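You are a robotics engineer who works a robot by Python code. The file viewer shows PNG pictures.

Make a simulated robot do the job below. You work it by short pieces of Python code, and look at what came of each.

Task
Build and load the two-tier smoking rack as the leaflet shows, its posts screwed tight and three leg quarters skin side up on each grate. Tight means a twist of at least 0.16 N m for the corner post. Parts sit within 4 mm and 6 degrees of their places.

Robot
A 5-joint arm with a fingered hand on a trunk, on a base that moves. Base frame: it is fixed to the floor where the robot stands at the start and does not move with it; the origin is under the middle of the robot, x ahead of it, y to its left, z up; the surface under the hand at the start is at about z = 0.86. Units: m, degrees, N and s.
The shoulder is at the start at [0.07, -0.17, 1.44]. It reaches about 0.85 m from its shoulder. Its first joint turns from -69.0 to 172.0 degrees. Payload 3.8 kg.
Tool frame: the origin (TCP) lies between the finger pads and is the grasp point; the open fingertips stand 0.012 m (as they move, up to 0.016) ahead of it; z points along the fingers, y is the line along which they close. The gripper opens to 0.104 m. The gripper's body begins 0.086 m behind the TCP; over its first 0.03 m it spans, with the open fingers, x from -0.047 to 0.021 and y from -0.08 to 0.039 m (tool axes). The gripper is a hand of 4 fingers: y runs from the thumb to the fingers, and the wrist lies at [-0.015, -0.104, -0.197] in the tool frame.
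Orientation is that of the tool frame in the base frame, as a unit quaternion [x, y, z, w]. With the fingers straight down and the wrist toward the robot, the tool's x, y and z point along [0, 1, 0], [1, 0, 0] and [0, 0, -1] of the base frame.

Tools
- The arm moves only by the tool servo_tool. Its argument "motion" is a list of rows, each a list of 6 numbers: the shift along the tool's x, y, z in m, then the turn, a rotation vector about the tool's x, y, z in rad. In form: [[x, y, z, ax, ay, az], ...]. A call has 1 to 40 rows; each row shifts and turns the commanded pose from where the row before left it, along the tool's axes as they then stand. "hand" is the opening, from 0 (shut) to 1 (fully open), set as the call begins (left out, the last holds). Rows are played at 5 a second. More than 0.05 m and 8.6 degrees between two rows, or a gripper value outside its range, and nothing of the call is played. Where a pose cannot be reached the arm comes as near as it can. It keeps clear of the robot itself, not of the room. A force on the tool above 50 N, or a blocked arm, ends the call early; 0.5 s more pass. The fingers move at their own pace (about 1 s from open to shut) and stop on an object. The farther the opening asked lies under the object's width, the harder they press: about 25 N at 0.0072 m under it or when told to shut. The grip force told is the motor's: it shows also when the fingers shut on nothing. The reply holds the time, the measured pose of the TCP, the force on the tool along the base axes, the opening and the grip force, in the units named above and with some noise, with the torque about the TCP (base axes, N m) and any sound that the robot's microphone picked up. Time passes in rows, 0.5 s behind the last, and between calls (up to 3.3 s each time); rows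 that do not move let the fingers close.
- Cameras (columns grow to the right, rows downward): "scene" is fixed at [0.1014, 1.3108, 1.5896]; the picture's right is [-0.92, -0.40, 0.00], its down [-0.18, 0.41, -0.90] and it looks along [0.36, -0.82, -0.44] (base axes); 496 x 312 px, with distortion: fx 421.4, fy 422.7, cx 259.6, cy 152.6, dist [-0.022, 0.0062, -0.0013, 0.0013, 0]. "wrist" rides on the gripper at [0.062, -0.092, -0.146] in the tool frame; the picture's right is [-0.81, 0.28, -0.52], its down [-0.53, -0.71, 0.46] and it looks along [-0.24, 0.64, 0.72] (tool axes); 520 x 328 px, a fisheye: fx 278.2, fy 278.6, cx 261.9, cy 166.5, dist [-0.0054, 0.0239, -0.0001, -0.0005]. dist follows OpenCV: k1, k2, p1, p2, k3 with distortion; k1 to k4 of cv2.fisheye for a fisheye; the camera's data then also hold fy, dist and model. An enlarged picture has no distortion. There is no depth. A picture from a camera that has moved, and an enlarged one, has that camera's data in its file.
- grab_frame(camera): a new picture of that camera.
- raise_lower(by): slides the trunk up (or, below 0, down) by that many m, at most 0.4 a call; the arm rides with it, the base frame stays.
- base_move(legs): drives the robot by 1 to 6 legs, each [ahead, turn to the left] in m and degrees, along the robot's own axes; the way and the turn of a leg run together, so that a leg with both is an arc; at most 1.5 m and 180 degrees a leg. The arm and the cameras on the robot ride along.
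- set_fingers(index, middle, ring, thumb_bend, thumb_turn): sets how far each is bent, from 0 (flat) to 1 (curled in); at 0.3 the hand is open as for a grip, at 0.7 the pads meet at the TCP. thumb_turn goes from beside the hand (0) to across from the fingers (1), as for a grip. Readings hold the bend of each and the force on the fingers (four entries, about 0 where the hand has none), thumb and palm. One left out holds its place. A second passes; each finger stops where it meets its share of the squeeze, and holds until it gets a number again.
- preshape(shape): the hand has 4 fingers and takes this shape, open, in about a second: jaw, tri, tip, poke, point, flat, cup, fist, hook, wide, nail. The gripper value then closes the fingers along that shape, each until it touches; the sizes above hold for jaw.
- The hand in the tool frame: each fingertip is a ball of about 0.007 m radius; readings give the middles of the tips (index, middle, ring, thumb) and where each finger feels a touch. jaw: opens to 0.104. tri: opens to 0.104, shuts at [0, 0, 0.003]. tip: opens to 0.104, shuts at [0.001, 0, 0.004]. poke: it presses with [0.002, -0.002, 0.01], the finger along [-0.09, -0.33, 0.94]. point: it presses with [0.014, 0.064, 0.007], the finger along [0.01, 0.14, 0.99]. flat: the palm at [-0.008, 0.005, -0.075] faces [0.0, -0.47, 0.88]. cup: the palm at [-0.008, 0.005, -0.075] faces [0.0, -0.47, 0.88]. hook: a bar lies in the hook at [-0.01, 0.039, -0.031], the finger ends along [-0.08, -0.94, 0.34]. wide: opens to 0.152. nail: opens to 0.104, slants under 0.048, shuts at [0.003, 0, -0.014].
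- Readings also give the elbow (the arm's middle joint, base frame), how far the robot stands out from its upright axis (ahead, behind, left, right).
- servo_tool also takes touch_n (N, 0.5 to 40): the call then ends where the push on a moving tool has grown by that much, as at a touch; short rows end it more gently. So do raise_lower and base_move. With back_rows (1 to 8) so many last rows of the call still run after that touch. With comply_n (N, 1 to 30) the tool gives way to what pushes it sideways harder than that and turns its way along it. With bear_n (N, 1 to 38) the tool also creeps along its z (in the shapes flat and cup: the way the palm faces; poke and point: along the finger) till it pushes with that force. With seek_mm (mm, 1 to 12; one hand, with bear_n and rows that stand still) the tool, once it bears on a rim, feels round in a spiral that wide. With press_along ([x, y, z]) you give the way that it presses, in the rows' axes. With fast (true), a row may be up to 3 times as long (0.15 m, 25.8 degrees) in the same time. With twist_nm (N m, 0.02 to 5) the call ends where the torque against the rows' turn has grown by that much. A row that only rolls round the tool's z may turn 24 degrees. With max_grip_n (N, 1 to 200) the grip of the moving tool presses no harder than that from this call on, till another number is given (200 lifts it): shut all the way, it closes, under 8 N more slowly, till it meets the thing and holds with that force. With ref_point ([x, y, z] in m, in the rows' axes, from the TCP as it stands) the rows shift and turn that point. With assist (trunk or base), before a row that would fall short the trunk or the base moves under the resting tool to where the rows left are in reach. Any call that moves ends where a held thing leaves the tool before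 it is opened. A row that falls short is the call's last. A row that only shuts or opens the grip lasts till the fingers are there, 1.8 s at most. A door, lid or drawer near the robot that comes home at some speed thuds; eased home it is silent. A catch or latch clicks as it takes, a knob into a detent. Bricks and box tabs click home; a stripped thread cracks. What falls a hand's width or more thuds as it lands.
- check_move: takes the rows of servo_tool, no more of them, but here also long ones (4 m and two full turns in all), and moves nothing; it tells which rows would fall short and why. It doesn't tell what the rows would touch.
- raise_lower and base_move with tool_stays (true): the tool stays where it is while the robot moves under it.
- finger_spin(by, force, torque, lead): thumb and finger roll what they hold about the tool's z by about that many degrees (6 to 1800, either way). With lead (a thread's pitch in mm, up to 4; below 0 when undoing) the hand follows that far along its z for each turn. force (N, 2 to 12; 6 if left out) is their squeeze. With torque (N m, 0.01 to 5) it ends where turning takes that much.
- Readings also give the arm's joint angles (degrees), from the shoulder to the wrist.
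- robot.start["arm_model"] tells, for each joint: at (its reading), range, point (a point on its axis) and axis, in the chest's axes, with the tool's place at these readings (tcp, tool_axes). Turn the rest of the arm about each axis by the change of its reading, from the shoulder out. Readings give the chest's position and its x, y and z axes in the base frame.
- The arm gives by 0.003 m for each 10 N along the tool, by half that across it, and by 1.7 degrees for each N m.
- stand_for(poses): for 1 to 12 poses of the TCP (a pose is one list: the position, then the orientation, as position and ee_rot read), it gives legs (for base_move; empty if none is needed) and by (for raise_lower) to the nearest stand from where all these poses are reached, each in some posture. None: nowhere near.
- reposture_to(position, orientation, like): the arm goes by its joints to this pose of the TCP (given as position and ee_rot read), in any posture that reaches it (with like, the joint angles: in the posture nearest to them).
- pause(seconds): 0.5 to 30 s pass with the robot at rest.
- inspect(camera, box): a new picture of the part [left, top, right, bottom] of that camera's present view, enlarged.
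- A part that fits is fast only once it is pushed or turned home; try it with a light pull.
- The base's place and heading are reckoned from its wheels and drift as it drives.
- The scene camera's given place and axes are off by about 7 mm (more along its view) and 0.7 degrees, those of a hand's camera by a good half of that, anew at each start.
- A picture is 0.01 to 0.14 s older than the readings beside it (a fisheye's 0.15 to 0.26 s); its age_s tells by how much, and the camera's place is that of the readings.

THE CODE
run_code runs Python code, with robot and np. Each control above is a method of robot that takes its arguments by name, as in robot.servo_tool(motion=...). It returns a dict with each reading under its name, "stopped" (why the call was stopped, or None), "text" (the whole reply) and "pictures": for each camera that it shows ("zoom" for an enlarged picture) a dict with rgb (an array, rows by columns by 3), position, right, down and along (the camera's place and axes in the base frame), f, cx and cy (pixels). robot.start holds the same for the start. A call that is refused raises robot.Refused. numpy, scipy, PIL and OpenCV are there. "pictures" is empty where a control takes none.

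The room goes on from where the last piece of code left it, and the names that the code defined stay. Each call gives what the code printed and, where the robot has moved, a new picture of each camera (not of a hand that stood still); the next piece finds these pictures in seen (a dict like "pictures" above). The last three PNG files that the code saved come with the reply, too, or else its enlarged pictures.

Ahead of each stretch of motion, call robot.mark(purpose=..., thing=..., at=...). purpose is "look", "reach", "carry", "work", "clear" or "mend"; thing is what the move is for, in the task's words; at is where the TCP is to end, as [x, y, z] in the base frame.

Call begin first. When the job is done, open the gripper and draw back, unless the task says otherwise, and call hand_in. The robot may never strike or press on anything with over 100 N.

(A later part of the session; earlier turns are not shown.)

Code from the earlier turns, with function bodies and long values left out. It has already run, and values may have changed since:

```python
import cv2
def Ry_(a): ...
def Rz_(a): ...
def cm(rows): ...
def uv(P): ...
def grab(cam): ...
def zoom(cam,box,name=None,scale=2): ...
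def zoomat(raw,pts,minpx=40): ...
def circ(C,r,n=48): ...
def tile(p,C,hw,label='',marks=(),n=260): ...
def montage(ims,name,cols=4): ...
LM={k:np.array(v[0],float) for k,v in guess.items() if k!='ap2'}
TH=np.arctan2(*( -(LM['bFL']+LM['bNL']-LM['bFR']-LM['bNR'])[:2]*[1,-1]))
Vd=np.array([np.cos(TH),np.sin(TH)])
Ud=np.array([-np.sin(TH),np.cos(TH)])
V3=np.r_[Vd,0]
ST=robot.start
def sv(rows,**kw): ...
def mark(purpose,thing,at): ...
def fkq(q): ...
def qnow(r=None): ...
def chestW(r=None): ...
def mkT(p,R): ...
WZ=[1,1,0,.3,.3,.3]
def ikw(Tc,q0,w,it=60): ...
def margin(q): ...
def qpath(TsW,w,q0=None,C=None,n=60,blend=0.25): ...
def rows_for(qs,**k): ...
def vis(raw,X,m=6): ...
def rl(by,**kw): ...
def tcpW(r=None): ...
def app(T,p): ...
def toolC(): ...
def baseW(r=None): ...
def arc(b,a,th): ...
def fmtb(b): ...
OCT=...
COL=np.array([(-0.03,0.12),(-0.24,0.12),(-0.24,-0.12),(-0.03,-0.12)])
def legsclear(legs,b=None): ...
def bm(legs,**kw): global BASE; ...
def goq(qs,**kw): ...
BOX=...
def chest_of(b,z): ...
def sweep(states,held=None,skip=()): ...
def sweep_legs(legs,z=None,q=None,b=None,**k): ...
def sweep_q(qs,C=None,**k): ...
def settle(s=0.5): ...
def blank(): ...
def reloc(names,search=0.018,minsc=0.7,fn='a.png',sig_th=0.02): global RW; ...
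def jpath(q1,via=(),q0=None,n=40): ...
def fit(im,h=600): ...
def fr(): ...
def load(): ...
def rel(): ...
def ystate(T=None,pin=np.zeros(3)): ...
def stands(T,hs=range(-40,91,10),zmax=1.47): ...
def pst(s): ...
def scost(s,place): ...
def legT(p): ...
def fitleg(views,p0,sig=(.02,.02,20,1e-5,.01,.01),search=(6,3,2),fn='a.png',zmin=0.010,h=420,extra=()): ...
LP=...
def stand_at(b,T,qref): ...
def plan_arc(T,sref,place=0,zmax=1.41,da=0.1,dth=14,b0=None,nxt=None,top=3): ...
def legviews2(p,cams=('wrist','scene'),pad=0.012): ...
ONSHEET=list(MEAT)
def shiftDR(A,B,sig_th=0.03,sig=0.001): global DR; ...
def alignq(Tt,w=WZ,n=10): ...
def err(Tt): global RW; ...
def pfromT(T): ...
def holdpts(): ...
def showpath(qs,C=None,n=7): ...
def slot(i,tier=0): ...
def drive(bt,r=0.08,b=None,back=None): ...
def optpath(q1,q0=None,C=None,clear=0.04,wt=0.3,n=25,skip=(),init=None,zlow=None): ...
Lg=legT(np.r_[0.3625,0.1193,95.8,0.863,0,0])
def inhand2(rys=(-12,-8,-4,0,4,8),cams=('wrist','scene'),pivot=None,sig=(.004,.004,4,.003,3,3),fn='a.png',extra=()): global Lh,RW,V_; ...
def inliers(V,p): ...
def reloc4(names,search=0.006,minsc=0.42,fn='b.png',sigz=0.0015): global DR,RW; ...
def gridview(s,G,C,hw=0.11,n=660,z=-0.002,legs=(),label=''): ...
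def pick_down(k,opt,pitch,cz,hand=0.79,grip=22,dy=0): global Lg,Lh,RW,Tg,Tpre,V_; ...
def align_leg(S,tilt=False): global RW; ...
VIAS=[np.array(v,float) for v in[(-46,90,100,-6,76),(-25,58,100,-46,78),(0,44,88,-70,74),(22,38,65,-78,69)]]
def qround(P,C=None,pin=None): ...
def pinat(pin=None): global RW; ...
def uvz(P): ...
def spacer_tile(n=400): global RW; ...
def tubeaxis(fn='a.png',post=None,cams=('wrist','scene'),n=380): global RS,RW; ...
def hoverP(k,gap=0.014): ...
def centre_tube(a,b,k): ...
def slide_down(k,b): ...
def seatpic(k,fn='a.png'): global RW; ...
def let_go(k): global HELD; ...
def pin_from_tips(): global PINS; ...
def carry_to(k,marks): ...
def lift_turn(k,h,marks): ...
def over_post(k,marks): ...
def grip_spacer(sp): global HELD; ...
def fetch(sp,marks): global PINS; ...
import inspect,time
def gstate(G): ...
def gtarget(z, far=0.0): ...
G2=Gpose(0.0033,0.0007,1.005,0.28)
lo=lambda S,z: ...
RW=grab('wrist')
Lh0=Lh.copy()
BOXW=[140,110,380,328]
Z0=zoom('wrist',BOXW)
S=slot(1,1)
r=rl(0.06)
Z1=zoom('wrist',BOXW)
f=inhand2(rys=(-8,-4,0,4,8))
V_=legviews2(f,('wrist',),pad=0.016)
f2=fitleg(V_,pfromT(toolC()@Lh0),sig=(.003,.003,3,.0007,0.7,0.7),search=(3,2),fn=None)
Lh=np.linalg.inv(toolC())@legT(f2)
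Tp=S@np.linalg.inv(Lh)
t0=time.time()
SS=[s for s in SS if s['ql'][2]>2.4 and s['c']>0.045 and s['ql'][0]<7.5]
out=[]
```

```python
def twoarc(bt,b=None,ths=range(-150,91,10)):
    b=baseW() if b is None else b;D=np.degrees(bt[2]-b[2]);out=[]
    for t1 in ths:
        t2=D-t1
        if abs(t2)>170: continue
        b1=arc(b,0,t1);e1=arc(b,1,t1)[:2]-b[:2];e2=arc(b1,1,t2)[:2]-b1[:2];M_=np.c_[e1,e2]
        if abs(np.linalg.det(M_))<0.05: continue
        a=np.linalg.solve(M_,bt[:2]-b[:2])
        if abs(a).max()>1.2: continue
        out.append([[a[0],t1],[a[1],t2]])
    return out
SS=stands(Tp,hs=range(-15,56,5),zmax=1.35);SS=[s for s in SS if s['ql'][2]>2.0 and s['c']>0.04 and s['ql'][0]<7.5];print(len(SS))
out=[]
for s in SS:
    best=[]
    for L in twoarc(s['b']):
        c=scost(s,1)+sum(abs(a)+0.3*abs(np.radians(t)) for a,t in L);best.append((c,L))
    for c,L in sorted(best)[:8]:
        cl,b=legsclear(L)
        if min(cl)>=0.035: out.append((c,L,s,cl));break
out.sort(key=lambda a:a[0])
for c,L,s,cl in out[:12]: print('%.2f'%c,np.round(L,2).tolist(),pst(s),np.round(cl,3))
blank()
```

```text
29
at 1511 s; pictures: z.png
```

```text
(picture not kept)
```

```python
print(legsclear([[0,0]])[0])
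out=[]
for s in SS:
    best=[]
    for pre in([],[[-0.1,-25]],[[-0.1,-50]],[[-0.15,0]]):
        b=baseW()
        for a,t in pre: b=arc(b,a,t)
        for L in twoarc(s['b'],b):
            L=pre+L;c=scost(s,1)+sum(abs(a)+0.3*abs(np.radians(t))+0.05 for a,t in L);best.append((c,L))
    for c,L in sorted(best)[:60]:
        cl,b=legsclear(L)
        if min(cl)>=0.03: out.append((c,L,s,cl));break
out.sort(key=lambda a:a[0])
for c,L,s,cl in out[:14]: print('%.2f'%c,np.round(L,2).tolist(),pst(s),np.round(cl,3))
blank()
```

```text
[0.0628 0.0392]
3.09 [[-0.1, -50.0], [-0.53, -110.0], [0.04, 138.84]] base(0.441,-0.699) h50 z1.114 q[64, 86, 31, -103, 61] p[0.11, -0.83, -0.09] clr0.070 dq/cm 7.4 dz 2.7 room 2.2cm [0.063 0.039]
3.13 [[-0.1, -50.0], [-0.42, -120.0], [-0.1, 148.84]] base(0.449,-0.693) h50 z1.109 q[64, 87, 31, -103, 60] p[0.1, -0.83, -0.08] clr0.068 dq/cm 7.2 dz 2.6 room 2.3cm [0.063 0.039]
3.27 [[-0.1, -50.0], [-0.56, -130.0], [0.03, 153.84]] base(0.503,-0.663) h45 z1.111 q[65, 86, 31, -101, 56] p[0.12, -0.83, -0.09] clr0.067 dq/cm 7.3 dz 2.6 room 2.6cm [0.063 0.039]
3.45 [[-0.1, -50.0], [-0.59, -150.0], [-0.02, 168.84]] base(0.561,-0.621) h40 z1.109 q[67, 86, 31, -99, 51] p[0.12, -0.84, -0.08] clr0.063 dq/cm 7.2 dz 2.6 room 3.0cm [0.063 0.039]
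at 1511 s; pictures: z.png
```

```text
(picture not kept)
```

```python
S2=stands(Tp,hs=range(45,106,5),zmax=1.486);print(len(S2))
for h in range(45,106,5):
    for s in sorted([s for s in S2 if s['h']==h],key=lambda s:scost(s,1))[:3]: print('   ',pst(s))
blank()
```

```text
271
    base(0.503,-0.663) h45 z1.111 q[65, 86, 31, -101, 56] p[0.12, -0.83, -0.09] clr0.067 dq/cm 7.3 dz 2.6 room 2.6cm
    base(0.479,-0.682) h45 z1.127 q[64, 83, 31, -101, 59] p[0.15, -0.83, -0.1] clr0.072 dq/cm 7.8 dz 2.8 room 2.5cm
    base(0.190,-0.744) h45 z1.477 q[45, 45, 19, -80, 102] p[0.4, -0.67, -0.45] clr0.109 dq/cm 6.0 dz 2.6 room 4.1cm
    base(0.449,-0.693) h50 z1.109 q[64, 87, 31, -103, 60] p[0.1, -0.83, -0.08] clr0.068 dq/cm 7.2 dz 2.6 room 2.3cm
    base(0.441,-0.699) h50 z1.114 q[64, 86, 31, -103, 61] p[0.11, -0.83, -0.09] clr0.070 dq/cm 7.4 dz 2.7 room 2.2cm
    base(0.113,-0.748) h50 z1.484 q[45, 43, 19, -82, 107] p[0.4, -0.65, -0.46] clr0.109 dq/cm 5.9 dz 2.6 room 4.1cm
    base(0.377,-0.729) h55 z1.116 q[62, 86, 31, -105, 66] p[0.11, -0.82, -0.09] clr0.073 dq/cm 7.4 dz 2.7 room 1.8cm
    base(0.053,-0.758) h55 z1.463 q[47, 45, 19, -86, 110] p[0.39, -0.66, -0.44] clr0.109 dq/cm 6.9 dz 2.9 room 3.6cm
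    base(0.121,-0.761) h55 z1.468 q[50, 50, 7, -76, 104] p[0.34, -0.7, -0.44] clr0.109 dq/cm 5.6 dz 2.3 room 1.2cm
    base(0.311,-0.754) h60 z1.118 q[61, 86, 31, -108, 70] p[0.11, -0.82, -0.09] clr0.075 dq/cm 7.4 dz 2.7 room 1.4cm
    base(-0.018,-0.755) h60 z1.454 q[48, 45, 19, -90, 114] p[0.39, -0.65, -0.43] clr0.109 dq/cm 7.5 dz 3.1 room 3.2cm
    base(0.002,-0.767) h60 z1.431 q[50, 47, 19, -91, 111] p[0.38, -0.67, -0.41] clr0.109 dq/cm 8.6 dz 3.6 room 2.8cm
    base(-0.094,-0.742) h65 z1.449 q[50, 44, 19, -93, 118] p[0.4, -0.64, -0.42] clr0.109 dq/cm 8.0 dz 3.3 room 3.0cm
    base(-0.088,-0.746) h65 z1.443 q[50, 45, 19, -93, 118] p[0.4, -0.65, -0.42] clr0.109 dq/cm 8.3 dz 3.4 room 2.9cm
    base(0.243,-0.771) h65 z1.119 q[61, 86, 31, -110, 75] p[0.11, -0.81, -0.1] clr0.077 dq/cm 7.5 dz 2.8 room 0.9cm
    base(-0.205,-0.688) h70 z1.480 q[49, 38, 19, -95, 129] p[0.43, -0.59, -0.46] clr0.109 dq/cm 7.1 dz 2.7 room 3.4cm
    base(-0.199,-0.694) h70 z1.473 q[50, 39, 19, -95, 128] p[0.42, -0.59, -0.45] clr0.109 dq/cm 7.3 dz 2.8 room 3.2cm
    base(-0.126,-0.725) h70 z1.480 q[52, 45, 7, -85, 122] p[0.37, -0.65, -0.46] clr0.109 dq/cm 5.7 dz 2.1 room 1.2cm
    base(-0.274,-0.663) h75 z1.459 q[52, 38, 19, -99, 133] p[0.44, -0.58, -0.43] clr0.109 dq/cm 8.3 dz 3.1 room 2.6cm
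    base(-0.197,-0.706) h75 z1.467 q[54, 45, 7, -88, 126] p[0.37, -0.64, -0.44] clr0.109 dq/cm 6.2 dz 2.3 room 1.1cm
    base(-0.173,-0.725) h75 z1.448 q[54, 48, 7, -89, 122] p[0.35, -0.66, -0.42] clr0.109 dq/cm 6.7 dz 2.5 room 1.0cm
    base(-0.266,-0.681) h80 z1.452 q[56, 45, 7, -92, 130] p[0.38, -0.63, -0.43] clr0.109 dq/cm 6.8 dz 2.4 room 1.0cm
    base(-0.380,-0.576) h80 z1.472 q[53, 31, 19, -102, 144] p[0.47, -0.51, -0.45] clr0.109 dq/cm 8.1 dz 2.9 room 2.2cm
    base(-0.213,-0.723) h80 z1.415 q[57, 52, 7, -92, 123] p[0.33, -0.68, -0.39] clr0.109 dq/cm 7.9 dz 2.9 room 0.9cm
    base(-0.378,-0.596) h85 z1.464 q[58, 38, 7, -95, 141] p[0.43, -0.57, -0.44] clr0.109 dq/cm 6.7 dz 2.3 room 1.0cm
    base(-0.332,-0.649) h85 z1.435 q[58, 45, 7, -95, 134] p[0.39, -0.63, -0.41] clr0.109 dq/cm 7.4 dz 2.6 room 0.9cm
    base(-0.281,-0.695) h85 z1.404 q[59, 52, 7, -96, 127] p[0.34, -0.68, -0.38] clr0.109 dq/cm 8.5 dz 3.1 room 0.8cm
    base(-0.480,-0.491) h90 z1.454 q[62, 31, 7, -100, 152] p[0.48, -0.5, -0.43] clr0.109 dq/cm 7.2 dz 2.4 room 0.9cm
    base(-0.441,-0.554) h90 z1.439 q[61, 38, 7, -99, 145] p[0.44, -0.56, -0.41] clr0.109 dq/cm 7.6 dz 2.6 room 0.9cm
    base(-0.396,-0.611) h90 z1.417 q[61, 45, 7, -99, 138] p[0.39, -0.62, -0.39] clr0.109 dq/cm 8.3 dz 2.9 room 0.8cm
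    base(-0.498,-0.505) h95 z1.411 q[65, 38, 7, -103, 150] p[0.45, -0.55, -0.39] clr0.109 dq/cm 8.8 dz 2.9 room 0.8cm
    base(-0.470,-0.547) h95 z1.403 q[64, 42, 7, -103, 145] p[0.42, -0.59, -0.38] clr0.109 dq/cm 9.1 dz 3.1 room 0.7cm
    base(-0.455,-0.566) h95 z1.398 q[64, 45, 7, -103, 143] p[0.4, -0.61, -0.37] clr0.109 dq/cm 9.3 dz 3.2 room 0.7cm
    base(-0.510,-0.516) h100 z1.376 q[67, 45, 7, -106, 147] p[0.41, -0.6, -0.35] clr0.109 dq/cm 10.7 dz 3.6 room 0.6cm
    base(-0.465,-0.575) h100 z1.363 q[65, 52, 7, -105, 140] p[0.35, -0.66, -0.34] clr0.109 dq/cm 11.4 dz 4.0 room 0.6cm
    base(-0.415,-0.628) h100 z1.343 q[64, 59, 7, -105, 133] p[0.3, -0.7, -0.32] clr0.109 dq/cm 12.9 dz 4.6 room 0.5cm
    base(-0.541,-0.491) h105 z1.351 q[69, 48, 7, -109, 149] p[0.39, -0.62, -0.33] clr0.109 dq/cm 12.6 dz 4.3 room 0.5cm
    base(-0.518,-0.524) h105 z1.346 q[68, 52, 7, -108, 145] p[0.36, -0.65, -0.32] clr0.109 dq/cm 13.0 dz 4.4 room 0.5cm
    base(-0.471,-0.582) h105 z1.331 q[66, 59, 7, -107, 138] p[0.3, -0.69, -0.31] clr0.109 dq/cm 14.3 dz 5.0 room 0.5cm
at 1511 s; pictures: z.png
```

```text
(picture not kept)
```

```python
cand=[s for s in SS if s['h'] in(40,45) and 0.49<s['bu'][0]<0.58]
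for s in cand: print(pst(s))
sP=min(cand,key=lambda s:scost(s,1));L=drive(sP['b'],back=True);print(np.round(L,3),legsclear(L)[0])
CP=chest_of(sP['b'],1.485);t0=time.time()
qsH=optpath(sP['q'],C=CP,init=jpath(sP['q'],via=VIAS));print(time.time()-t0);showpath(qsH,C=CP,n=13);sweep_q(qsH,C=CP)
print(np.round([fkq(q)[:3,3] for q in qsH[::4]],2));blank()
```

```text
base(0.561,-0.621) h40 z1.109 q[67, 86, 31, -99, 51] p[0.12, -0.84, -0.08] clr0.063 dq/cm 7.2 dz 2.6 room 3.0cm
base(0.503,-0.663) h45 z1.111 q[65, 86, 31, -101, 56] p[0.12, -0.83, -0.09] clr0.067 dq/cm 7.3 dz 2.6 room 2.6cm
[[  -0.209 -149.388]
 [  -0.24     0.   ]
 [  -0.165  118.231]] [0.054  0.0392]
28.00391435623169
    [ 0.41   0.098  1.159 59.779 -6.116] tilt 6 [-56. 113.  64.  37.  96.]
    [ 0.365  0.122  1.153 46.722  2.738] tilt 5 [-50. 103.  65.  26.  95.]
    [ 0.321  0.143  1.145 33.244 11.383] tilt 13 [-43.  93.  66.  14.  94.]
    [ 0.277  0.164  1.14  18.567 19.477] tilt 21 [-34.  84.  65.   2.  92.]
    [ 0.233  0.185  1.14   2.201 26.136] tilt 27 [-24.  76.  63. -12.  89.]
    [  0.192   0.199   1.147 -15.649  30.146] tilt 31 [-12.  71.  59. -26.  86.]
    [  0.155   0.203   1.163 -33.693  30.704] tilt 31 [  1.  67.  54. -41.  82.]
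    [  0.124   0.194   1.19  -50.183  27.997] tilt 28 [ 13.  66.  48. -55.  77.]
    [  0.097   0.172   1.226 -64.021  22.949] tilt 23 [ 25.  67.  42. -67.  72.]
    [  0.073   0.141   1.268 -74.918  16.591] tilt 17 [ 36.  70.  37. -77.  68.]
    [  0.05    0.105   1.312 -82.988   9.709] tilt 10 [ 46.  74.  33. -85.  63.]
    [  0.027   0.066   1.356 -88.603   2.705] tilt 3 [ 56.  79.  31. -92.  58.]
    [ -0.003   0.009   1.4   -93.129  -6.484] tilt 6 [ 67.  86.  31. -99.  51.]
  clearance [('hand', 'uleg0', 0.069), ('hand', 'PFL', 0.078), ('held', 'uleg0', 0.083), ('held', 'PFL', 0.09)]
[[ 0.45 -0.58 -0.33]
 [ 0.44 -0.63 -0.33]
 [ 0.43 -0.67 -0.34]
 [ 0.42 -0.72 -0.35]
 [ 0.41 -0.77 -0.35]
 [ 0.39 -0.81 -0.34]
 [ 0.37 -0.84 -0.32]
 [ 0.34 -0.86 -0.29]
 [ 0.31 -0.86 -0.26]
 [ 0.27 -0.86 -0.22]
 [ 0.23 -0.86 -0.17]
 [ 0.18 -0.85 -0.13]
 [ 0.13 -0.84 -0.09]]
at 1511 s; pictures: z.png
```

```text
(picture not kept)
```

```python
q0=jpath(sP['q'],via=VIAS);showpath(q0,C=CP,n=11)
t0=time.time();qsH=optpath(sP['q'],C=CP,init=q0,wt=1.2);print(time.time()-t0);showpath(qsH,C=CP,n=13);sweep_q(qsH,C=CP)
print(np.round([fkq(q)[:3,3] for q in qsH[::4]],2).tolist());blank()
```

```text
[ 0.41   0.098  1.159 59.779 -6.116] tilt 6 [-56. 113.  64.  37.  96.]
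    [ 0.443  0.032  1.105 65.166 -3.134] tilt 3 [-54. 107.  81.  24.  87.]
    [ 0.478 -0.015  1.081 62.566  3.443] tilt 5 [-49.  97.  97.   5.  78.]
    [ 0.447  0.013  1.068 43.227  9.183] tilt 13 [-43.  84. 100. -15.  76.]
    [ 0.415  0.025  1.042 15.085 13.936] tilt 15 [-32.  66. 100. -35.  78.]
    [ 0.423  0.042  1.033 -8.104 13.991] tilt 14 [-18.  53.  98. -55.  77.]
    [  0.432   0.082   1.037 -26.823   9.633] tilt 10 [  1.  44.  88. -70.  74.]
    [  0.441   0.119   1.03  -39.575   1.304] tilt 1 [ 19.  38.  68. -77.  70.]
    [  0.399   0.164   1.105 -50.     -1.667] tilt 4 [ 36.  42.  53. -84.  65.]
    [  0.234   0.167   1.251 -67.498  -1.493] tilt 4 [ 52.  59.  40. -91.  59.]
    [ -0.003   0.009   1.4   -93.129  -6.484] tilt 6 [ 67.  86.  31. -99.  51.]
48.624955892562866
    [ 0.41   0.098  1.159 59.779 -6.116] tilt 6 [-56. 113.  64.  37.  96.]
    [ 0.385  0.072  1.109 49.975 -1.977] tilt 2 [-54. 103.  73.  23.  95.]
    [ 0.366  0.039  1.061 38.633  1.669] tilt 2 [-51.  92.  80.   9.  93.]
    [ 0.351  0.009  1.019 24.682  5.013] tilt 5 [-47.  79.  86.  -7.  90.]
    [ 0.343 -0.003  0.986  7.966  7.879] tilt 8 [-39.  65.  89. -23.  88.]
    [  0.344   0.01    0.964 -10.458   9.27 ] tilt 9 [-27.  54.  87. -40.  85.]
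    [  0.353   0.046   0.963 -28.682   8.574] tilt 9 [-11.  46.  80. -56.  84.]
    [  0.353   0.093   0.996 -45.542   6.99 ] tilt 7 [  6.  44.  70. -70.  83.]
    [  0.321   0.132   1.062 -61.006   5.816] tilt 6 [ 21.  47.  58. -82.  82.]
    [  0.257   0.147   1.147 -74.452   4.727] tilt 5 [ 35.  53.  47. -89.  79.]
    [  0.176   0.134   1.237 -84.442   2.743] tilt 4 [ 45.  63.  39. -94.  74.]
    [  0.093   0.095   1.321 -90.239  -0.572] tilt 2 [ 55.  73.  34. -97.  65.]
    [ -0.003   0.009   1.4   -93.129  -6.484] tilt 6 [ 67.  86.  31. -99.  51.]
  clearance [('hand', 'rack', 0.036), ('held', 'rack', 0.04), ('hand', 'PFL', 0.044), ('held', 'tray', 0.045)]
[[0.45, -0.58, -0.33], [0.42, -0.58, -0.38], [0.38, -0.57, -0.42], [0.35, -0.57, -0.47], [0.33, -0.56, -0.5], [0.34, -0.57, -0.52], [0.38, -0.59, -0.52], [0.41, -0.62, -0.49], [0.42, -0.67, -0.42], [0.39, -0.73, -0.34], [0.33, -0.78, -0.25], [0.25, -0.82, -0.16], [0.15, -0.84, -0.1]]
at 1511 s; pictures: z.png
```

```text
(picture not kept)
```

```python
t3=L[2][1];fa=(-12-(np.degrees(sP['b'][2]-TH)-t3))/t3;LA=[L[0],L[1],[L[2][0]*fa,t3*fa]];LB=[[L[2][0]*(1-fa),t3*(1-fa)]]
bA=sweep_legs(LA,z=1.485);sweep_q(qsH,C=chest_of(bA,1.485));showpath(qsH,C=chest_of(bA,1.485),n=5);sweep_legs(LB,z=1.485,q=sP['q'],b=bA)
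rows=rows_for(qsH);print(len(rows));blank()
```

```text
legs [[-0.209, -149.388], [-0.24, 0.0], [-0.092, 66.231]] -> uv [ 0.5777 -0.5528] head_t -12.0 base/column clear [0.0534 0.0392]
  clearance [('hand', 'leaflet', 0.0), ('held', 'leaflet', 0.0), ('held', 'wall', 0.019), ('hand', 'wall', 0.024)]
  clearance [('held', 'tray', 0.099), ('hand', 'tab2', 0.106), ('held', 'rack', 0.11), ('held', 'thL', 0.117)]
    [-0.082 -0.229  1.159  7.779 -6.116] tilt 6 [-56. 113.  64.  37.  96.]
    [ -0.048  -0.33    1.019 -27.318   5.013] tilt 5 [-47.  79.  86.  -7.  90.]
    [ -0.075  -0.306   0.963 -80.682   8.574] tilt 9 [-11.  46.  80. -56.  84.]
    [  -0.215   -0.319    1.147 -126.452    4.727] tilt 5 [ 35.  53.  47. -89.  79.]
    [  -0.265   -0.609    1.4   -145.129   -6.484] tilt 6 [ 67.  86.  31. -99.  51.]
  legs [[-0.073, 52.0]] -> uv [ 0.5607 -0.6208] head_t 40.0 base/column clear [0.162 0.416]
  clearance [('held', 'uleg0', 0.319), ('hand', 'uleg0', 0.332), ('hand', 'PNR', 0.351), ('held', 'PNR', 0.351)]
39
at 1511 s; pictures: z.png
```

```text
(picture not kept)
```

```python
Tc=fkq(qnow());C=chest_of(baseW(),1.485)
for p,dy in(((0.46,-0.40),0),((0.44,-0.42),-5),((0.45,-0.36),0),((0.43,-0.38),-5)):
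    q,e=ikw(mkT(np.r_[p,0],Rz_(np.radians(dy))@Tc[:3,:3]),np.array([-54,120,100,5,100.]),WZ,it=40);print(p,np.round(q),np.round(fkq(q)[:3,3],3),np.round(ystate(C@fkq(q)),3))
    sweep_legs(LA,z=1.485,q=q)
blank()
```

```text
(0.46, -0.4) [-54. 121. 100.   2. 105.] [ 0.46  -0.4   -0.366] [ 0.577  0.239  1.119 90.936 -6.116]
  legs [[-0.209, -149.388], [-0.24, 0.0], [-0.092, 66.231]] -> uv [ 0.5777 -0.5528] head_t -12.0 base/column clear [0.0534 0.0392]
  clearance [('hand', 'uleg0', 0.055), ('held', 'PFR', 0.068), ('hand', 'PFR', 0.071), ('held', 'PNR', 0.074)]
(0.44, -0.42) [-56. 116. 100.  -1. 104.] [ 0.44  -0.42  -0.388] [ 0.552  0.252  1.097 85.936 -6.116]
  legs [[-0.209, -149.388], [-0.24, 0.0], [-0.092, 66.231]] -> uv [ 0.5777 -0.5528] head_t -12.0 base/column clear [0.0534 0.0392]
  clearance [('held', 'PFR', 0.046), ('hand', 'PFR', 0.047), ('held', 'PNR', 0.059), ('hand', 'uleg0', 0.069)]
(0.45, -0.36) [-54. 124. 108.  -6. 107.] [ 0.45  -0.36  -0.365] [ 0.581  0.198  1.12  90.936 -6.116]
  legs [[-0.209, -149.388], [-0.24, 0.0], [-0.092, 66.231]] -> uv [ 0.5777 -0.5528] head_t -12.0 base/column clear [0.0534 0.0392]
  clearance [('hand', 'uleg0', 0.055), ('held', 'PNR', 0.069), ('held', 'PFR', 0.07), ('hand', 'PFR', 0.072)]
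(0.43, -0.38) [-56. 118. 108.  -9. 106.] [ 0.43  -0.38  -0.387] [ 0.555  0.21   1.098 85.936 -6.116]
  legs [[-0.209, -149.388], [-0.24, 0.0], [-0.092, 66.231]] -> uv [ 0.5777 -0.5528] head_t -12.0 base/column clear [0.0534 0.0392]
  clearance [('held', 'PNR', 0.047), ('held', 'PFR', 0.047), ('hand', 'PFR', 0.048), ('hand', 'PNR', 0.061)]
at 1511 s; pictures: z.png
```

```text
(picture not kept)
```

```python
qA,e=ikw(mkT(np.r_[0.46,-0.40,0],Tc[:3,:3]),np.array([-54,120,100,5,100.]),WZ,it=40)
rl(1.485-ST['chest position'][2])
qs=qpath([chestW()@fkq(qA)],WZ,n=20);assert sweep_q(qs)>0.03
r=goq(qs,step=0.025);print(r['stopped'],np.round(qnow()-qA,1))
r=bm(LA);print(r['stopped']);settle();rel()
Z1=zoom('wrist',BOXW);montage([fit(Z0['rgb']),fit(Z1['rgb'])],'b.png')
```

```text
t1514.5 uvz [0.5134 0.4055 1.1569] psi_t 91.0 tilt 6.1 F [-1.3, 0.1, -4.5] Tq [0.03, 0.0, 0.04] w 0.0943 gf 22.1 chz 1.4837 q [-56.3, 113.0, 63.8, 37.2, 96.3] base [0.3695, 0.4449, 42.7]  
    {'touch': [[0.0061, 0.0433, -0.0189], [-0.012, 0.046, 0.0027], [-0.0283, 0.0496, -0.0008], [0.0011, -0.0505, -0.0071]]}
  clearance [('held', 'wall', 0.051), ('arm', 'wall', 0.058), ('hand', 'wall', 0.077), ('held', 'meat', 0.17)]
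t1516.9 uvz [0.5773 0.2377 1.1178] psi_t 90.9 tilt 6.1 F [-0.1, -0.6, -3.4] Tq [0.02, 0.07, -0.02] w 0.1001 gf 22.0 chz 1.4837 q [-54.5, 121.2, 100.1, 1.7, 104.6] base [0.3695, 0.4449, 42.7]  
    {'touch': [[0.0057, 0.043, -0.0177], [-0.0119, 0.0465, 0.0042], [-0.028, 0.0494, -0.0012], [0.0001, -0.0511, -0.005]], "joints allow a turn about the tool's z of": [0.0, 0.0]}
None [-0.   0.   0.1 -0.2 -0. ]
t1527.7 uvz [ 0.0993 -0.1859  1.1174] psi_t 11.0 tilt 6.1 F [0.2, -0.5, -4.1] Tq [0.04, 0.0, -0.02] w 0.1001 gf 21.5 chz 1.4845 q [-54.4, 121.2, 100.1, 1.8, 104.7] base [0.2572, 0.844, -37.5]  
    {'touch': [[0.0054, 0.0426, -0.0164], [-0.0125, 0.0463, 0.0041], [-0.0291, 0.0487, -0.0006], [0.0006, -0.0511, -0.005]], 'cut short': 'leg 1'}
uv [ 0.5621 -0.5792] head_t -8.8
None
   Fu 0.1 Fv 0.0 Fz -4.1 [11.6, 5.8, 4.4, 0.0, 20.3, 0.1] [[0.0046, 0.0418, -0.0175], [-0.0115, 0.0459, 0.003], [-0.0284, 0.049, -0.0009], [0.0003, -0.0507, -0.005]] [[0.0062, 0.055, 0.0042], [-0.0009, -0.0581, 0.0018]]
at 1528 s; pictures: scene, wrist, b.png
```

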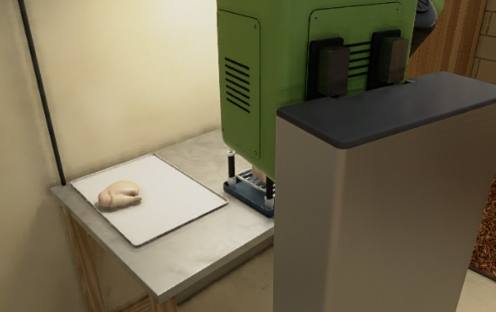

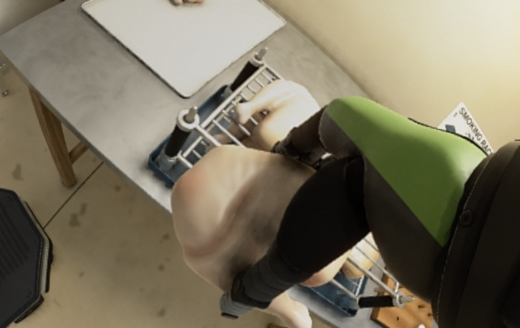

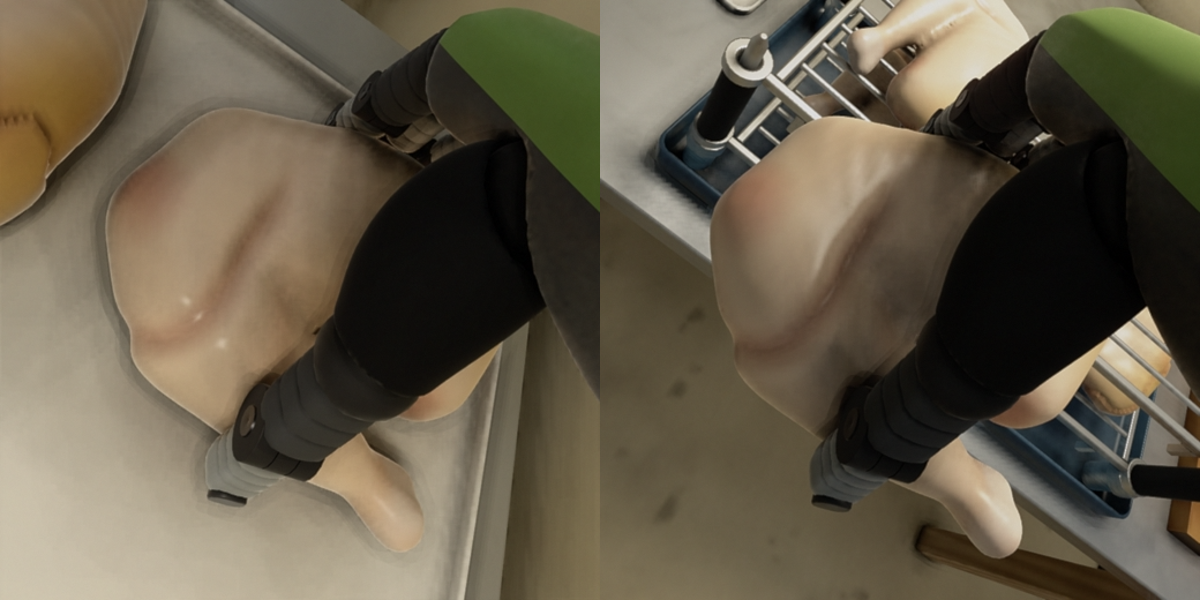

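```python
print(r['text'][:900])
o=reloc(['c2NL','c2FL','c2NR','c2FR'],fn='a.png',minsc=0.55,search=0.035);print(fmtb(baseW()))
```

```text
clock: 1527.7
position: [0.3757, 0.2441, 1.1174]
ee_rot: [0.806, 0.59, -0.03, -0.044]
force: [0.2, -0.5, -4.1]
wrist_torque: [0.04, 0.0, -0.02]
width: 0.1001
grasp_force: 21.5
shape: wide
bend: [0.32, 0.37, 0.35, 0.33, 0.98]
finger forces: [11.6, 5.7, 4.4, 0.0, 20.4, 0.0]
fingertips: [[0.0062, 0.055, 0.0042], [-0.0115, 0.051, 0.0051], [-0.0275, 0.0527, 0.0016], [-0.0009, -0.0581, 0.0018]]
touch: [[0.0054, 0.0426, -0.0164], [-0.0125, 0.0463, 0.0041], [-0.0291, 0.0487, -0.0006], [0.0006, -0.0511, -0.005]]
joint angles: [-54.4, 121.2, 0.0, 100.1, 0.0, 1.8, 104.7]
elbow: [0.1582, 0.3377, 1.5622]
trunk travel left (down, up): [-0.937, 0.003]
robot x, y, heading: [0.2572, 0.844, -37.5]
stands out: [0.539, 0.272, 0.309, 0.531]
chest position: [0.2521, 0.8387, 1.4845]
chest axes: [[0.7945, -0.6072, -0.0003], [0.6072, 0.7945, 0.001], [-0.0004, -0.0009, 1.0]]
cut short: leg 1
  using []
uv [ 0.564  -0.5792] head_t -8.8
at 1528 s; pictures: a.png
```

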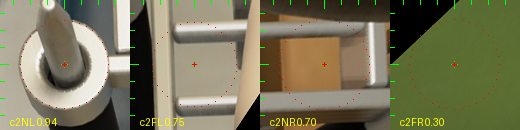

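```python
print('NL shift',np.round(1e3*(uv(o['c2NL'][1][:2])-uv(LM['c2NL'][:2])),1))
ims=[]
for k in('c2NL','c2FL','c2NR','th2'):
    if vis(RW,LM[k],0):
        z=zoomat(RW,circ(LM[k],0.08),minpx=30);ims.append(tile(z,LM[k],0.06,k,[],n=400))
montage(ims,'a.png',4)
```

```text
NL shift [-8.3 -0.1]
at 1528 s; pictures: a.png
```

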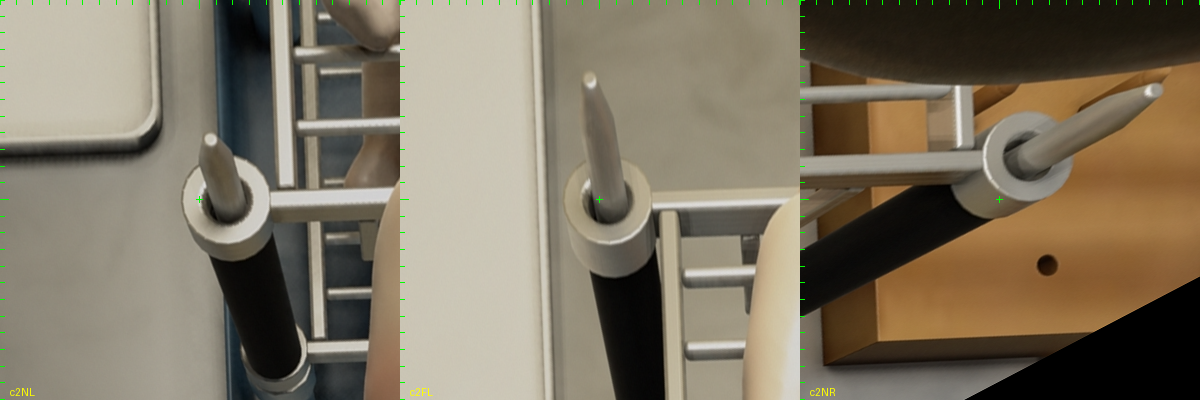

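```python
A=[];B=[]
for k,(x,y) in {'c2NL':(227,200),'c2FL':(209,203),'c2NR':(228,156)}.items():
    B.append(LM[k][:2]);A.append(LM[k][:2]-(x-199.5)*0.0003*Ud-(y-199.5)*0.0003*Vd)
shiftDR(A,B);print(fmtb(baseW()))
o=reloc(['c2NL','c2FL','c2NR'],fn='a.png',minsc=0.5,search=0.004);print(fmtb(baseW()))
O=plan_arc(Tp,sP,place=1,top=8,da=0.08,dth=14)
```

```text
shift uv mm [ 6.6 -3.9] deg -1.84 res mm [ 0.5  0.1 -0.4  0.2 -0.1 -0.3]
uv [ 0.5882 -0.5668] head_t -10.6
  using ['c2NL', 'c2FL', 'c2NR']
reloc shift mm [-0.4  0.1] deg 0.04 res mm [ 0.2  0.1  0.   0.1 -0.2 -0.3]
uv [ 0.5876 -0.5676] head_t -10.6
   [[-0.018, 36.563]] base(0.585,-0.585) h26 z1.112 q[66, 73, 44, -106, 52] p[0.28, -0.79, -0.09] clr0.049 dq/cm 5.6 dz 2.0 room 2.1cm cost 0.76
   [[-0.018, 39.363]] base(0.585,-0.585) h28 z1.100 q[66, 77, 42, -106, 50] p[0.24, -0.8, -0.08] clr0.047 dq/cm 5.6 dz 1.9 room 2.1cm cost 0.76
   [[-0.018, 42.163]] base(0.584,-0.585) h31 z1.091 q[67, 81, 41, -106, 49] p[0.2, -0.81, -0.07] clr0.045 dq/cm 5.6 dz 1.9 room 2.2cm cost 0.77
   [[-0.018, 44.963]] base(0.584,-0.585) h34 z1.084 q[68, 84, 39, -105, 48] p[0.16, -0.82, -0.06] clr0.044 dq/cm 5.7 dz 1.9 room 2.4cm cost 0.78
   [[-0.018, 47.763]] base(0.584,-0.585) h37 z1.079 q[68, 87, 37, -104, 47] p[0.12, -0.83, -0.05] clr0.045 dq/cm 5.8 dz 1.9 room 2.6cm cost 0.79
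   [[0.002, 47.763]] base(0.588,-0.566) h37 z1.057 q[69, 90, 40, -107, 45] p[0.1, -0.82, -0.03] clr0.032 dq/cm 5.2 dz 1.7 room 2.1cm cost 0.79
   [[0.002, 50.563]] base(0.588,-0.566) h40 z1.055 q[69, 93, 37, -105, 44] p[0.06, -0.82, -0.03] clr0.033 dq/cm 5.4 dz 1.7 room 2.4cm cost 0.79
   [[0.002, 44.963]] base(0.588,-0.566) h34 z1.061 q[69, 86, 42, -108, 46] p[0.14, -0.81, -0.04] clr0.031 dq/cm 5.1 dz 1.6 room 1.8cm cost 0.80
at 1528 s; pictures: a.png
```

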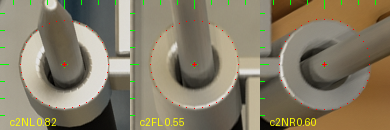

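```python
for a in(-0.03,-0.04,-0.05):
    for th in(35,42,49):
        s=stand_at(arc(baseW(),a,th),Tp,sP['q']);print(a,th,pst(s) if s else None)
LB=[[-0.04,44]];sP2=stand_at(arc(baseW(),*LB[0]),Tp,sP['q'])
VI=[np.array(v,float) for v in([-50,92,96,-8,94],[-39,65,89,-23,88],[-11,46,80,-56,84],[21,47,58,-82,82],[45,63,42,-96,72])]
t0=time.time();qsH=optpath(sP2['q'],init=jpath(sP2['q'],via=VI),wt=1.0,clear=0.06);print(time.time()-t0);showpath(qsH,n=13);sweep_q(qsH);rows=rows_for(qsH);print(len(rows));blank()
```

```text
-0.03 35 base(0.584,-0.597) h24 z1.140 q[64, 70, 42, -103, 54] p[0.31, -0.78, -0.12] clr0.059 dq/cm 6.5 dz 2.4 room 2.5cm
-0.03 42 base(0.582,-0.596) h31 z1.108 q[67, 79, 38, -103, 51] p[0.21, -0.81, -0.08] clr0.054 dq/cm 6.2 dz 2.2 room 2.6cm
-0.03 49 base(0.581,-0.596) h38 z1.091 q[68, 88, 33, -101, 48] p[0.11, -0.83, -0.07] clr0.053 dq/cm 6.4 dz 2.2 room 2.9cm
-0.04 35 base(0.583,-0.607) h24 z1.161 q[63, 69, 39, -100, 55] p[0.32, -0.79, -0.14] clr0.068 dq/cm 7.5 dz 2.9 room 2.7cm
-0.04 42 base(0.581,-0.606) h31 z1.124 q[66, 78, 36, -101, 52] p[0.22, -0.82, -0.1] clr0.061 dq/cm 6.9 dz 2.5 room 2.8cm
-0.04 49 base(0.578,-0.605) h38 z1.105 q[67, 87, 31, -99, 50] p[0.12, -0.84, -0.08] clr0.061 dq/cm 7.1 dz 2.5 room 3.1cm
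-0.05 35 base(0.582,-0.616) h24 z1.187 q[63, 67, 35, -96, 57] p[0.33, -0.79, -0.16] clr0.078 dq/cm 9.5 dz 3.8 room 2.7cm
-0.05 42 base(0.579,-0.616) h31 z1.143 q[65, 77, 33, -98, 54] p[0.23, -0.82, -0.12] clr0.069 dq/cm 7.9 dz 2.9 room 3.0cm
-0.05 49 base(0.576,-0.615) h38 z1.122 q[67, 85, 29, -96, 51] p[0.13, -0.84, -0.1] clr0.068 dq/cm 8.1 dz 2.9 room 3.1cm
53.10260081291199
    [ 0.111 -0.189  1.119  9.247 -6.134] tilt 6 [-54. 121. 100.   2. 105.]
    [ 0.073 -0.235  1.085 -6.224 -0.153] tilt 0 [-53. 104. 102.  -9. 100.]
    [  0.042  -0.278   1.052 -23.308   4.612] tilt 5 [-49.  87. 103. -21.  96.]
    [  0.01   -0.308   1.022 -42.109   8.449] tilt 8 [-41.  71. 101. -34.  93.]
    [ -0.021  -0.319   0.996 -61.628  10.302] tilt 10 [-29.  57.  95. -47.  90.]
    [ -0.051  -0.307   0.985 -80.031   9.75 ] tilt 10 [-14.  49.  86. -61.  88.]
    [ -0.087  -0.286   1.002 -96.222   8.14 ] tilt 8 [  2.  45.  75. -73.  86.]
    [  -0.129   -0.277    1.052 -110.179    6.659] tilt 7 [ 17.  46.  63. -83.  84.]
    [  -0.172   -0.293    1.119 -121.523    5.219] tilt 6 [ 30.  50.  53. -90.  82.]
    [  -0.21    -0.329    1.191 -129.509    3.485] tilt 4 [ 40.  56.  46. -94.  77.]
    [  -0.239   -0.379    1.262 -134.126    1.33 ] tilt 2 [ 48.  63.  41. -96.  71.]
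    [  -0.256   -0.44     1.327 -136.287   -1.501] tilt 2 [ 56.  71.  38. -98.  63.]
    [  -0.258   -0.53     1.392 -137.132   -6.509] tilt 7 [  66.   80.   35. -100.   51.]
  clearance [('hand', 'uleg0', 0.055), ('hand', 'tab2', 0.076), ('held', 'uleg0', 0.079), ('hand', 'rack', 0.089)]
36
at 1528 s; pictures: z.png
```

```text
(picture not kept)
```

```python
print(cm(rows))
r=sv(rows);print(r['stopped'],np.round(qnow()-sP2['q'],1));assert abs(qnow()-sP2['q']).max()<4
sweep_legs(LB);r=bm(LB);print(r['stopped'])
sweep([(chest_of(baseW(),z),qnow()) for z in np.linspace(1.485,sP2['z']+0.13,8)])
r=rl(Tp[2,3]+0.13-tcpW()[2,3]);settle();rel()
Z1=zoom('wrist',BOXW);montage([fit(Z0['rgb']),fit(Z1['rgb'])],'b.png')
print({k:vis(grab('wrist'),LM[k],10) for k in('c2NL','c2FL','c2NR','c2FR','Tab2','thL','th2')})
```

```text
every row is in reach
fingertips at the last pose, as now bent (base frame): [[-0.146, 0.047, 1.381], [-0.146, 0.065, 1.38], [-0.154, 0.08, 1.384], [-0.041, 0.085, 1.395]]
t1536.4 uvz [-0.2578 -0.529   1.3901] psi_t -137.1 tilt 6.7 F [0.9, -0.1, -3.8] Tq [-0.04, -0.04, -0.02] w 0.0967 gf 21.9 chz 1.4857 q [66.4, 80.2, 34.7, -100.4, 51.3] base [0.2573, 0.844, -37.5]  
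    {'touch': [[0.0054, 0.044, -0.0159], [-0.0123, 0.0481, 0.0035], [-0.0281, 0.0506, -0.0022], [-0.0016, -0.0506, -0.0023]], "joints allow a turn about the tool's z of": [0.0, 0.0]}
None [-0.  -0.1 -0.2 -0.  -0.1]
  legs [[-0.04, 44.0]] -> uv [ 0.5776 -0.6059] head_t 33.4 base/column clear [0.1805 0.4199]
  clearance [('held', 'uleg0', 0.309), ('hand', 'uleg0', 0.322), ('hand', 'PNR', 0.341), ('held', 'PNR', 0.341)]
t1539.0 uvz [-0.0009  0.0109  1.3885] psi_t -92.9 tilt 6.6 F [0.5, 0.6, -5.1] Tq [0.01, -0.06, -0.01] w 0.0966 gf 21.5 chz 1.4858 q [66.4, 80.3, 34.7, -100.4, 51.3] base [0.2162, 0.8479, 6.6]  
    {'touch': [[0.0058, 0.0433, -0.0163], [-0.011, 0.0473, 0.0042], [-0.0279, 0.0515, -0.0007], [0.0003, -0.0494, -0.0023]]}
uv [ 0.5796 -0.606 ] head_t 33.6
None
  clearance [('held', 'uleg0', 0.075), ('hand', 'uleg0', 0.086), ('held', 'rack', 0.127), ('hand', 'rack', 0.128)]
t1542.0 uvz [-0.002   0.0098  1.1569] psi_t -92.8 tilt 6.5 F [0.7, -0.4, -4.8] Tq [0.01, -0.05, -0.03] w 0.0967 gf 21.7 chz 1.2518 q [66.4, 80.3, 34.7, -100.3, 51.3] base [0.2163, 0.8479, 6.6]  
    {'touch': [[0.0063, 0.0439, -0.0164], [-0.0113, 0.048, 0.0038], [-0.0288, 0.0513, -0.0016], [-0.0003, -0.0496, -0.0036]]}
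   Fu 0.0 Fv 0.2 Fz -4.3 [7.6, 7.8, 4.5, 0.1, 18.3, 0.0] [[0.0062, 0.0439, -0.016], [-0.0109, 0.0476, 0.0038], [-0.0284, 0.0512, -0.0022], [-0.0003, -0.0494, -0.0041]] [[0.0062, 0.055, 0.0042], [-0.0002, -0.0561, 0.0027]]
{'c2NL': np.False_, 'c2FL': np.False_, 'c2NR': np.True_, 'c2FR': np.True_, 'Tab2': np.True_, 'thL': np.True_, 'th2': np.True_}
at 1543 s; pictures: scene, wrist, b.png
```

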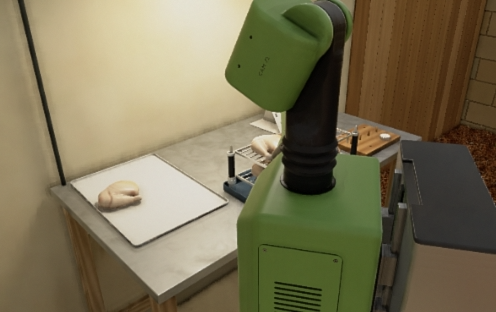

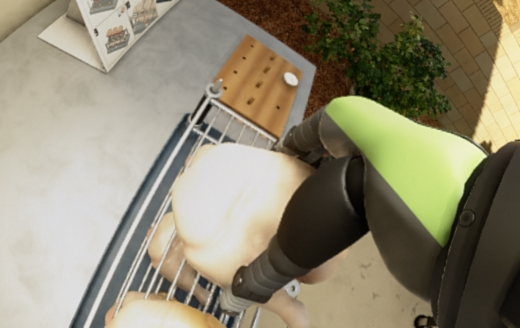

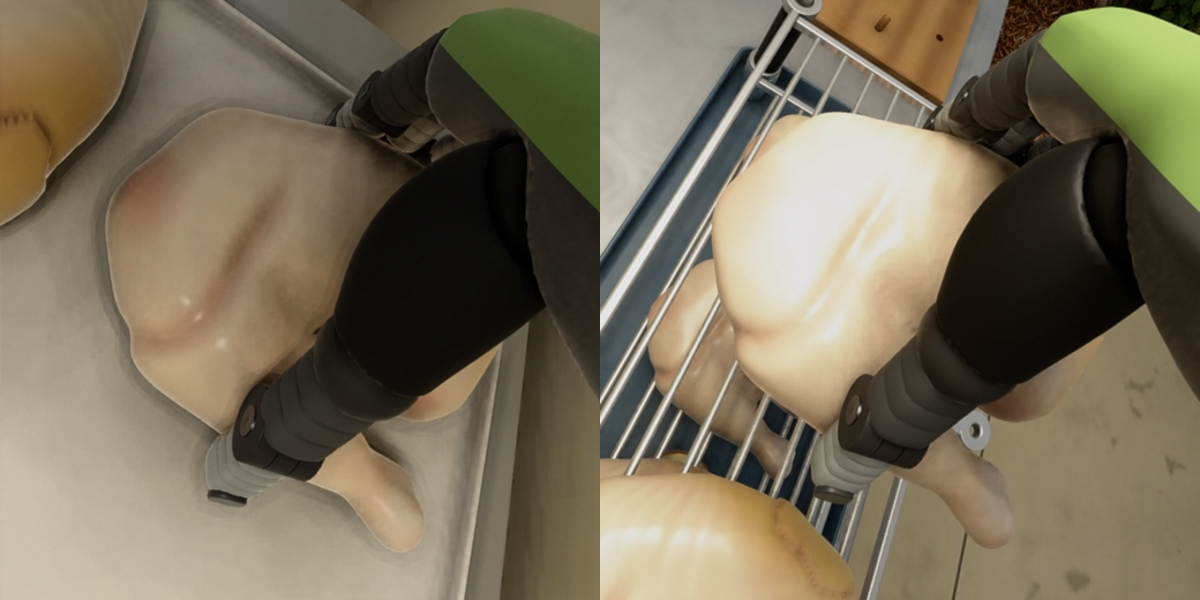

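```python
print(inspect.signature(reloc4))
o=reloc(['c2FR','th2','Tab2'],fn='b.png',minsc=0.5,search=0.012);print(fmtb(baseW()))
Lh1=Lh.copy();print(np.round(pfromT(toolC()@Lh),4))
f=inhand2(rys=(-10,-6,-3,0,3),cams=('wrist',),sig=(.004,.004,4,.004,3,3))
im=gridview(zoom('wrist',[60,60,330,328]),G2,(-0.06,0.03),hw=0.14,n=700);im.save('c.png')
```

```text
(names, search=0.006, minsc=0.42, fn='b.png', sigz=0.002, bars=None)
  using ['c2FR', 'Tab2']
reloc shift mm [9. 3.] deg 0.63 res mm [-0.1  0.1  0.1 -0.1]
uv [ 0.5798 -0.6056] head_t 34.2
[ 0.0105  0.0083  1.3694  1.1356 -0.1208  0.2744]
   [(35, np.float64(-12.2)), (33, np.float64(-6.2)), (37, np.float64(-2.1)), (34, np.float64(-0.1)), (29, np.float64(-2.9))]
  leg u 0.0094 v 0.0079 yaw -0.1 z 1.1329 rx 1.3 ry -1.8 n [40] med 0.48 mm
at 1543 s; pictures: b.png, a.png, c.png
```

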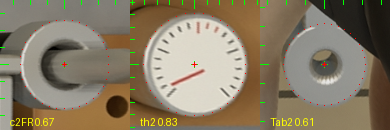

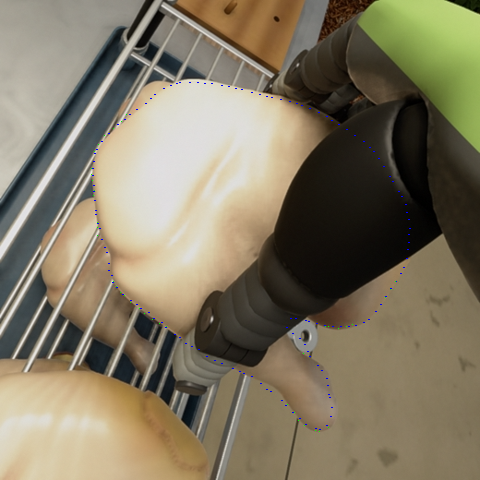

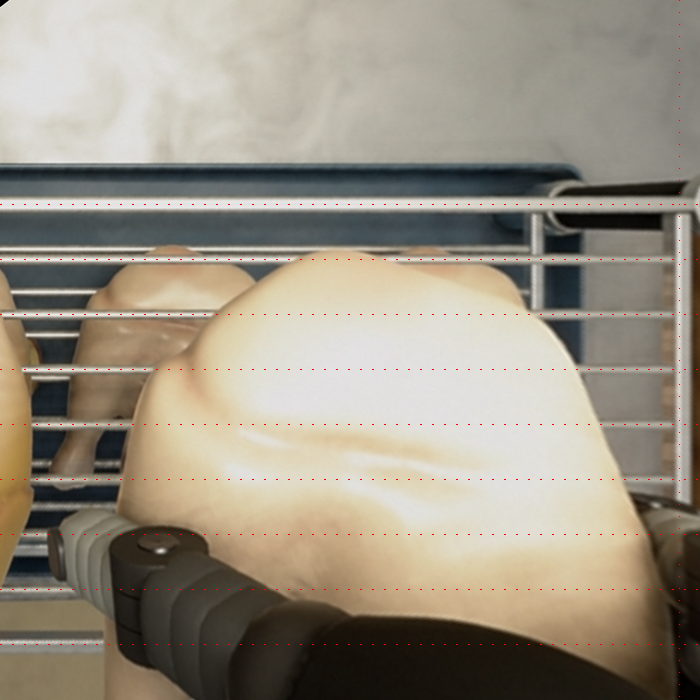

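```python
Tt=align_leg(S,tilt=True);print(ystate(Tt));qs=alignq(Tt);c=sweep_q(qs);print(margin(qs[-1]))
r=goq(qs);print(r['stopped']);e=err(Tt)
sweep([(chest_of(baseW(),ST['chest position'][2]+e[2]+dz),qnow()) for dz in(0,0.02,0.05)],skip=('rack',))
r=rl(e[2]+0.055);settle();rel()
o=reloc4(['c2FR','th2','Tab2','thL'],bars=(G2,[(-0.02,0.06),(-0.18,-0.13)]))
f=inhand2(rys=(-6,-3,0,3),cams=('wrist',),sig=(.004,.004,4,.003,2,2));print(np.round(pfromT(S),4))
```

```text
[ -0.0023   0.0096   1.0263 -91.869   -8.4931]
  shift mm [-7.1 -6.6] dz -0.0178 q [ 67.3  80.5  30.2 -97.7  49.6]
  clearance [('held', 'uleg0', 0.064), ('hand', 'uleg0', 0.075), ('hand', 'rack', 0.112), ('held', 'rack', 0.112)]
17.297874559697476
t1543.3 uvz [-0.0011  0.0104  1.138 ] psi_t -91.9 tilt 8.5 F [-0.2, 0.8, -4.8] Tq [0.01, -0.03, 0.0] w 0.0967 gf 21.9 chz 1.2532 q [67.5, 80.4, 30.2, -97.8, 49.7] base [0.2163, 0.8479, 6.6]  
    {'touch': [[0.0059, 0.0439, -0.0163], [-0.0108, 0.0481, 0.0043], [-0.0286, 0.0506, -0.0016], [0.0, -0.0489, -0.0026]], "joints allow a turn about the tool's z of": [0.0, 0.0]}
None
  to go uvz mm [  -0.5   -0.  -112.1] rot(u,v,z) [0.1 0.  0. ]
  clearance [('hand', 'uleg0', 0.0), ('held', 'uleg0', 0.013), ('hand', 'leg2', 0.03), ('held', 'leg1', 0.031)]
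t1544.5 uvz [-0.0008  0.0101  1.0808] psi_t -91.9 tilt 8.5 F [0.4, 0.0, -4.7] Tq [0.03, 0.0, -0.01] w 0.0966 gf 22.0 chz 1.1937 q [67.4, 80.4, 30.2, -97.7, 49.7] base [0.2163, 0.8479, 6.6]  
    {'touch': [[0.0059, 0.0434, -0.0154], [-0.0117, 0.0479, 0.0041], [-0.0272, 0.0497, -0.0014], [0.0012, -0.0486, -0.0021]]}
   Fu -0.2 Fv 0.0 Fz -3.8 [8.1, 7.0, 3.9, 0.1, 18.3, 0.0] [[0.0063, 0.0437, -0.0156], [-0.0117, 0.0479, 0.004], [-0.0282, 0.0499, -0.0015], [-0.0004, -0.0489, -0.0028]] [[0.0062, 0.055, 0.0042], [-0.0001, -0.0565, 0.003]]
  reloc4 ['c2FR', 'th2', 'Tab2'] uvz mm [1.2 0.7 0.1] deg -0.16 res [0.6 1.3 0.2] bars [1, 0] rms 0.02 DRz 0.0001
   [(27, np.float64(-5.9)), (40, np.float64(-2.9)), (36, np.float64(0.0)), (31, np.float64(3.0))]
  leg u 0.0028 v 0.0023 yaw 0.2 z 1.0576 rx 0.1 ry -2.8 n [34] med 0.39 mm
[0.0029 0.0007 0.45   1.003  0.     0.    ]
at 1545 s; pictures: scene, wrist, b.png, a.png
```

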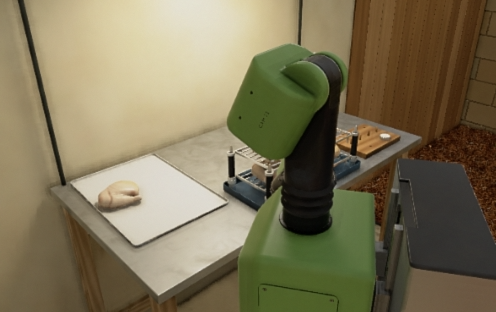

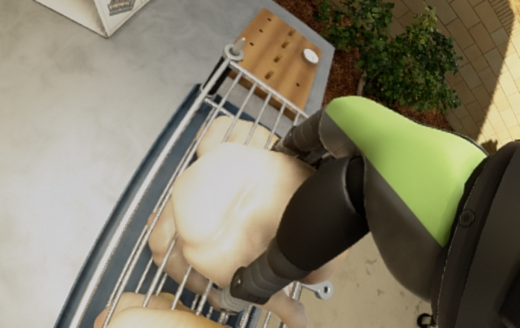

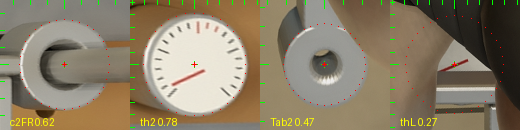

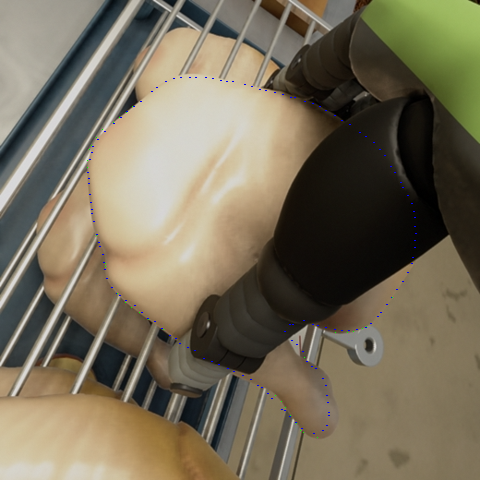

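```python
for ry in(0,-1.5,-3,-4.5):
    pv=np.array([0,0,0.028]);Tl=legT(f);R=Ry_(np.radians(ry-f[5]));p=pfromT(Tl@mkT(pv-R@pv,R))
    g=fitleg(V_,p,sig=(.004,.004,4,.003,2,0.01),search=(3,2),fn=None);print(inliers(V_,g),np.round(uv(app(legT(g),pv)[:2]),4))
Z1=zoom('wrist',BOXW)
def enh(z):
    g=z['rgb'][...,2].astype(np.float32);h=(g-cv2.GaussianBlur(g,(0,0),12))/(cv2.GaussianBlur(g,(0,0),12)+20);return np.clip(128+h*900,0,255).astype(np.uint8)
montage([fit(np.dstack([enh(z)]*3)) for z in(Z0,Z1)],'a.png')
```

```text
leg u 0.0039 v 0.0025 yaw -0.4 z 1.0575 rx 0.1 ry -0.0 n [35] med 0.52 mm
39 [0.0039 0.0024]
  leg u 0.0033 v 0.0024 yaw 0.2 z 1.0577 rx 0.2 ry -1.5 n [34] med 0.40 mm
39 [0.004  0.0023]
  leg u 0.0027 v 0.0023 yaw 0.4 z 1.0579 rx 0.1 ry -3.0 n [33] med 0.38 mm
38 [0.0042 0.0022]
  leg u 0.0021 v 0.0024 yaw 0.7 z 1.0580 rx 0.1 ry -4.5 n [35] med 0.41 mm
37 [0.0043 0.0024]
at 1545 s; pictures: a.png
```

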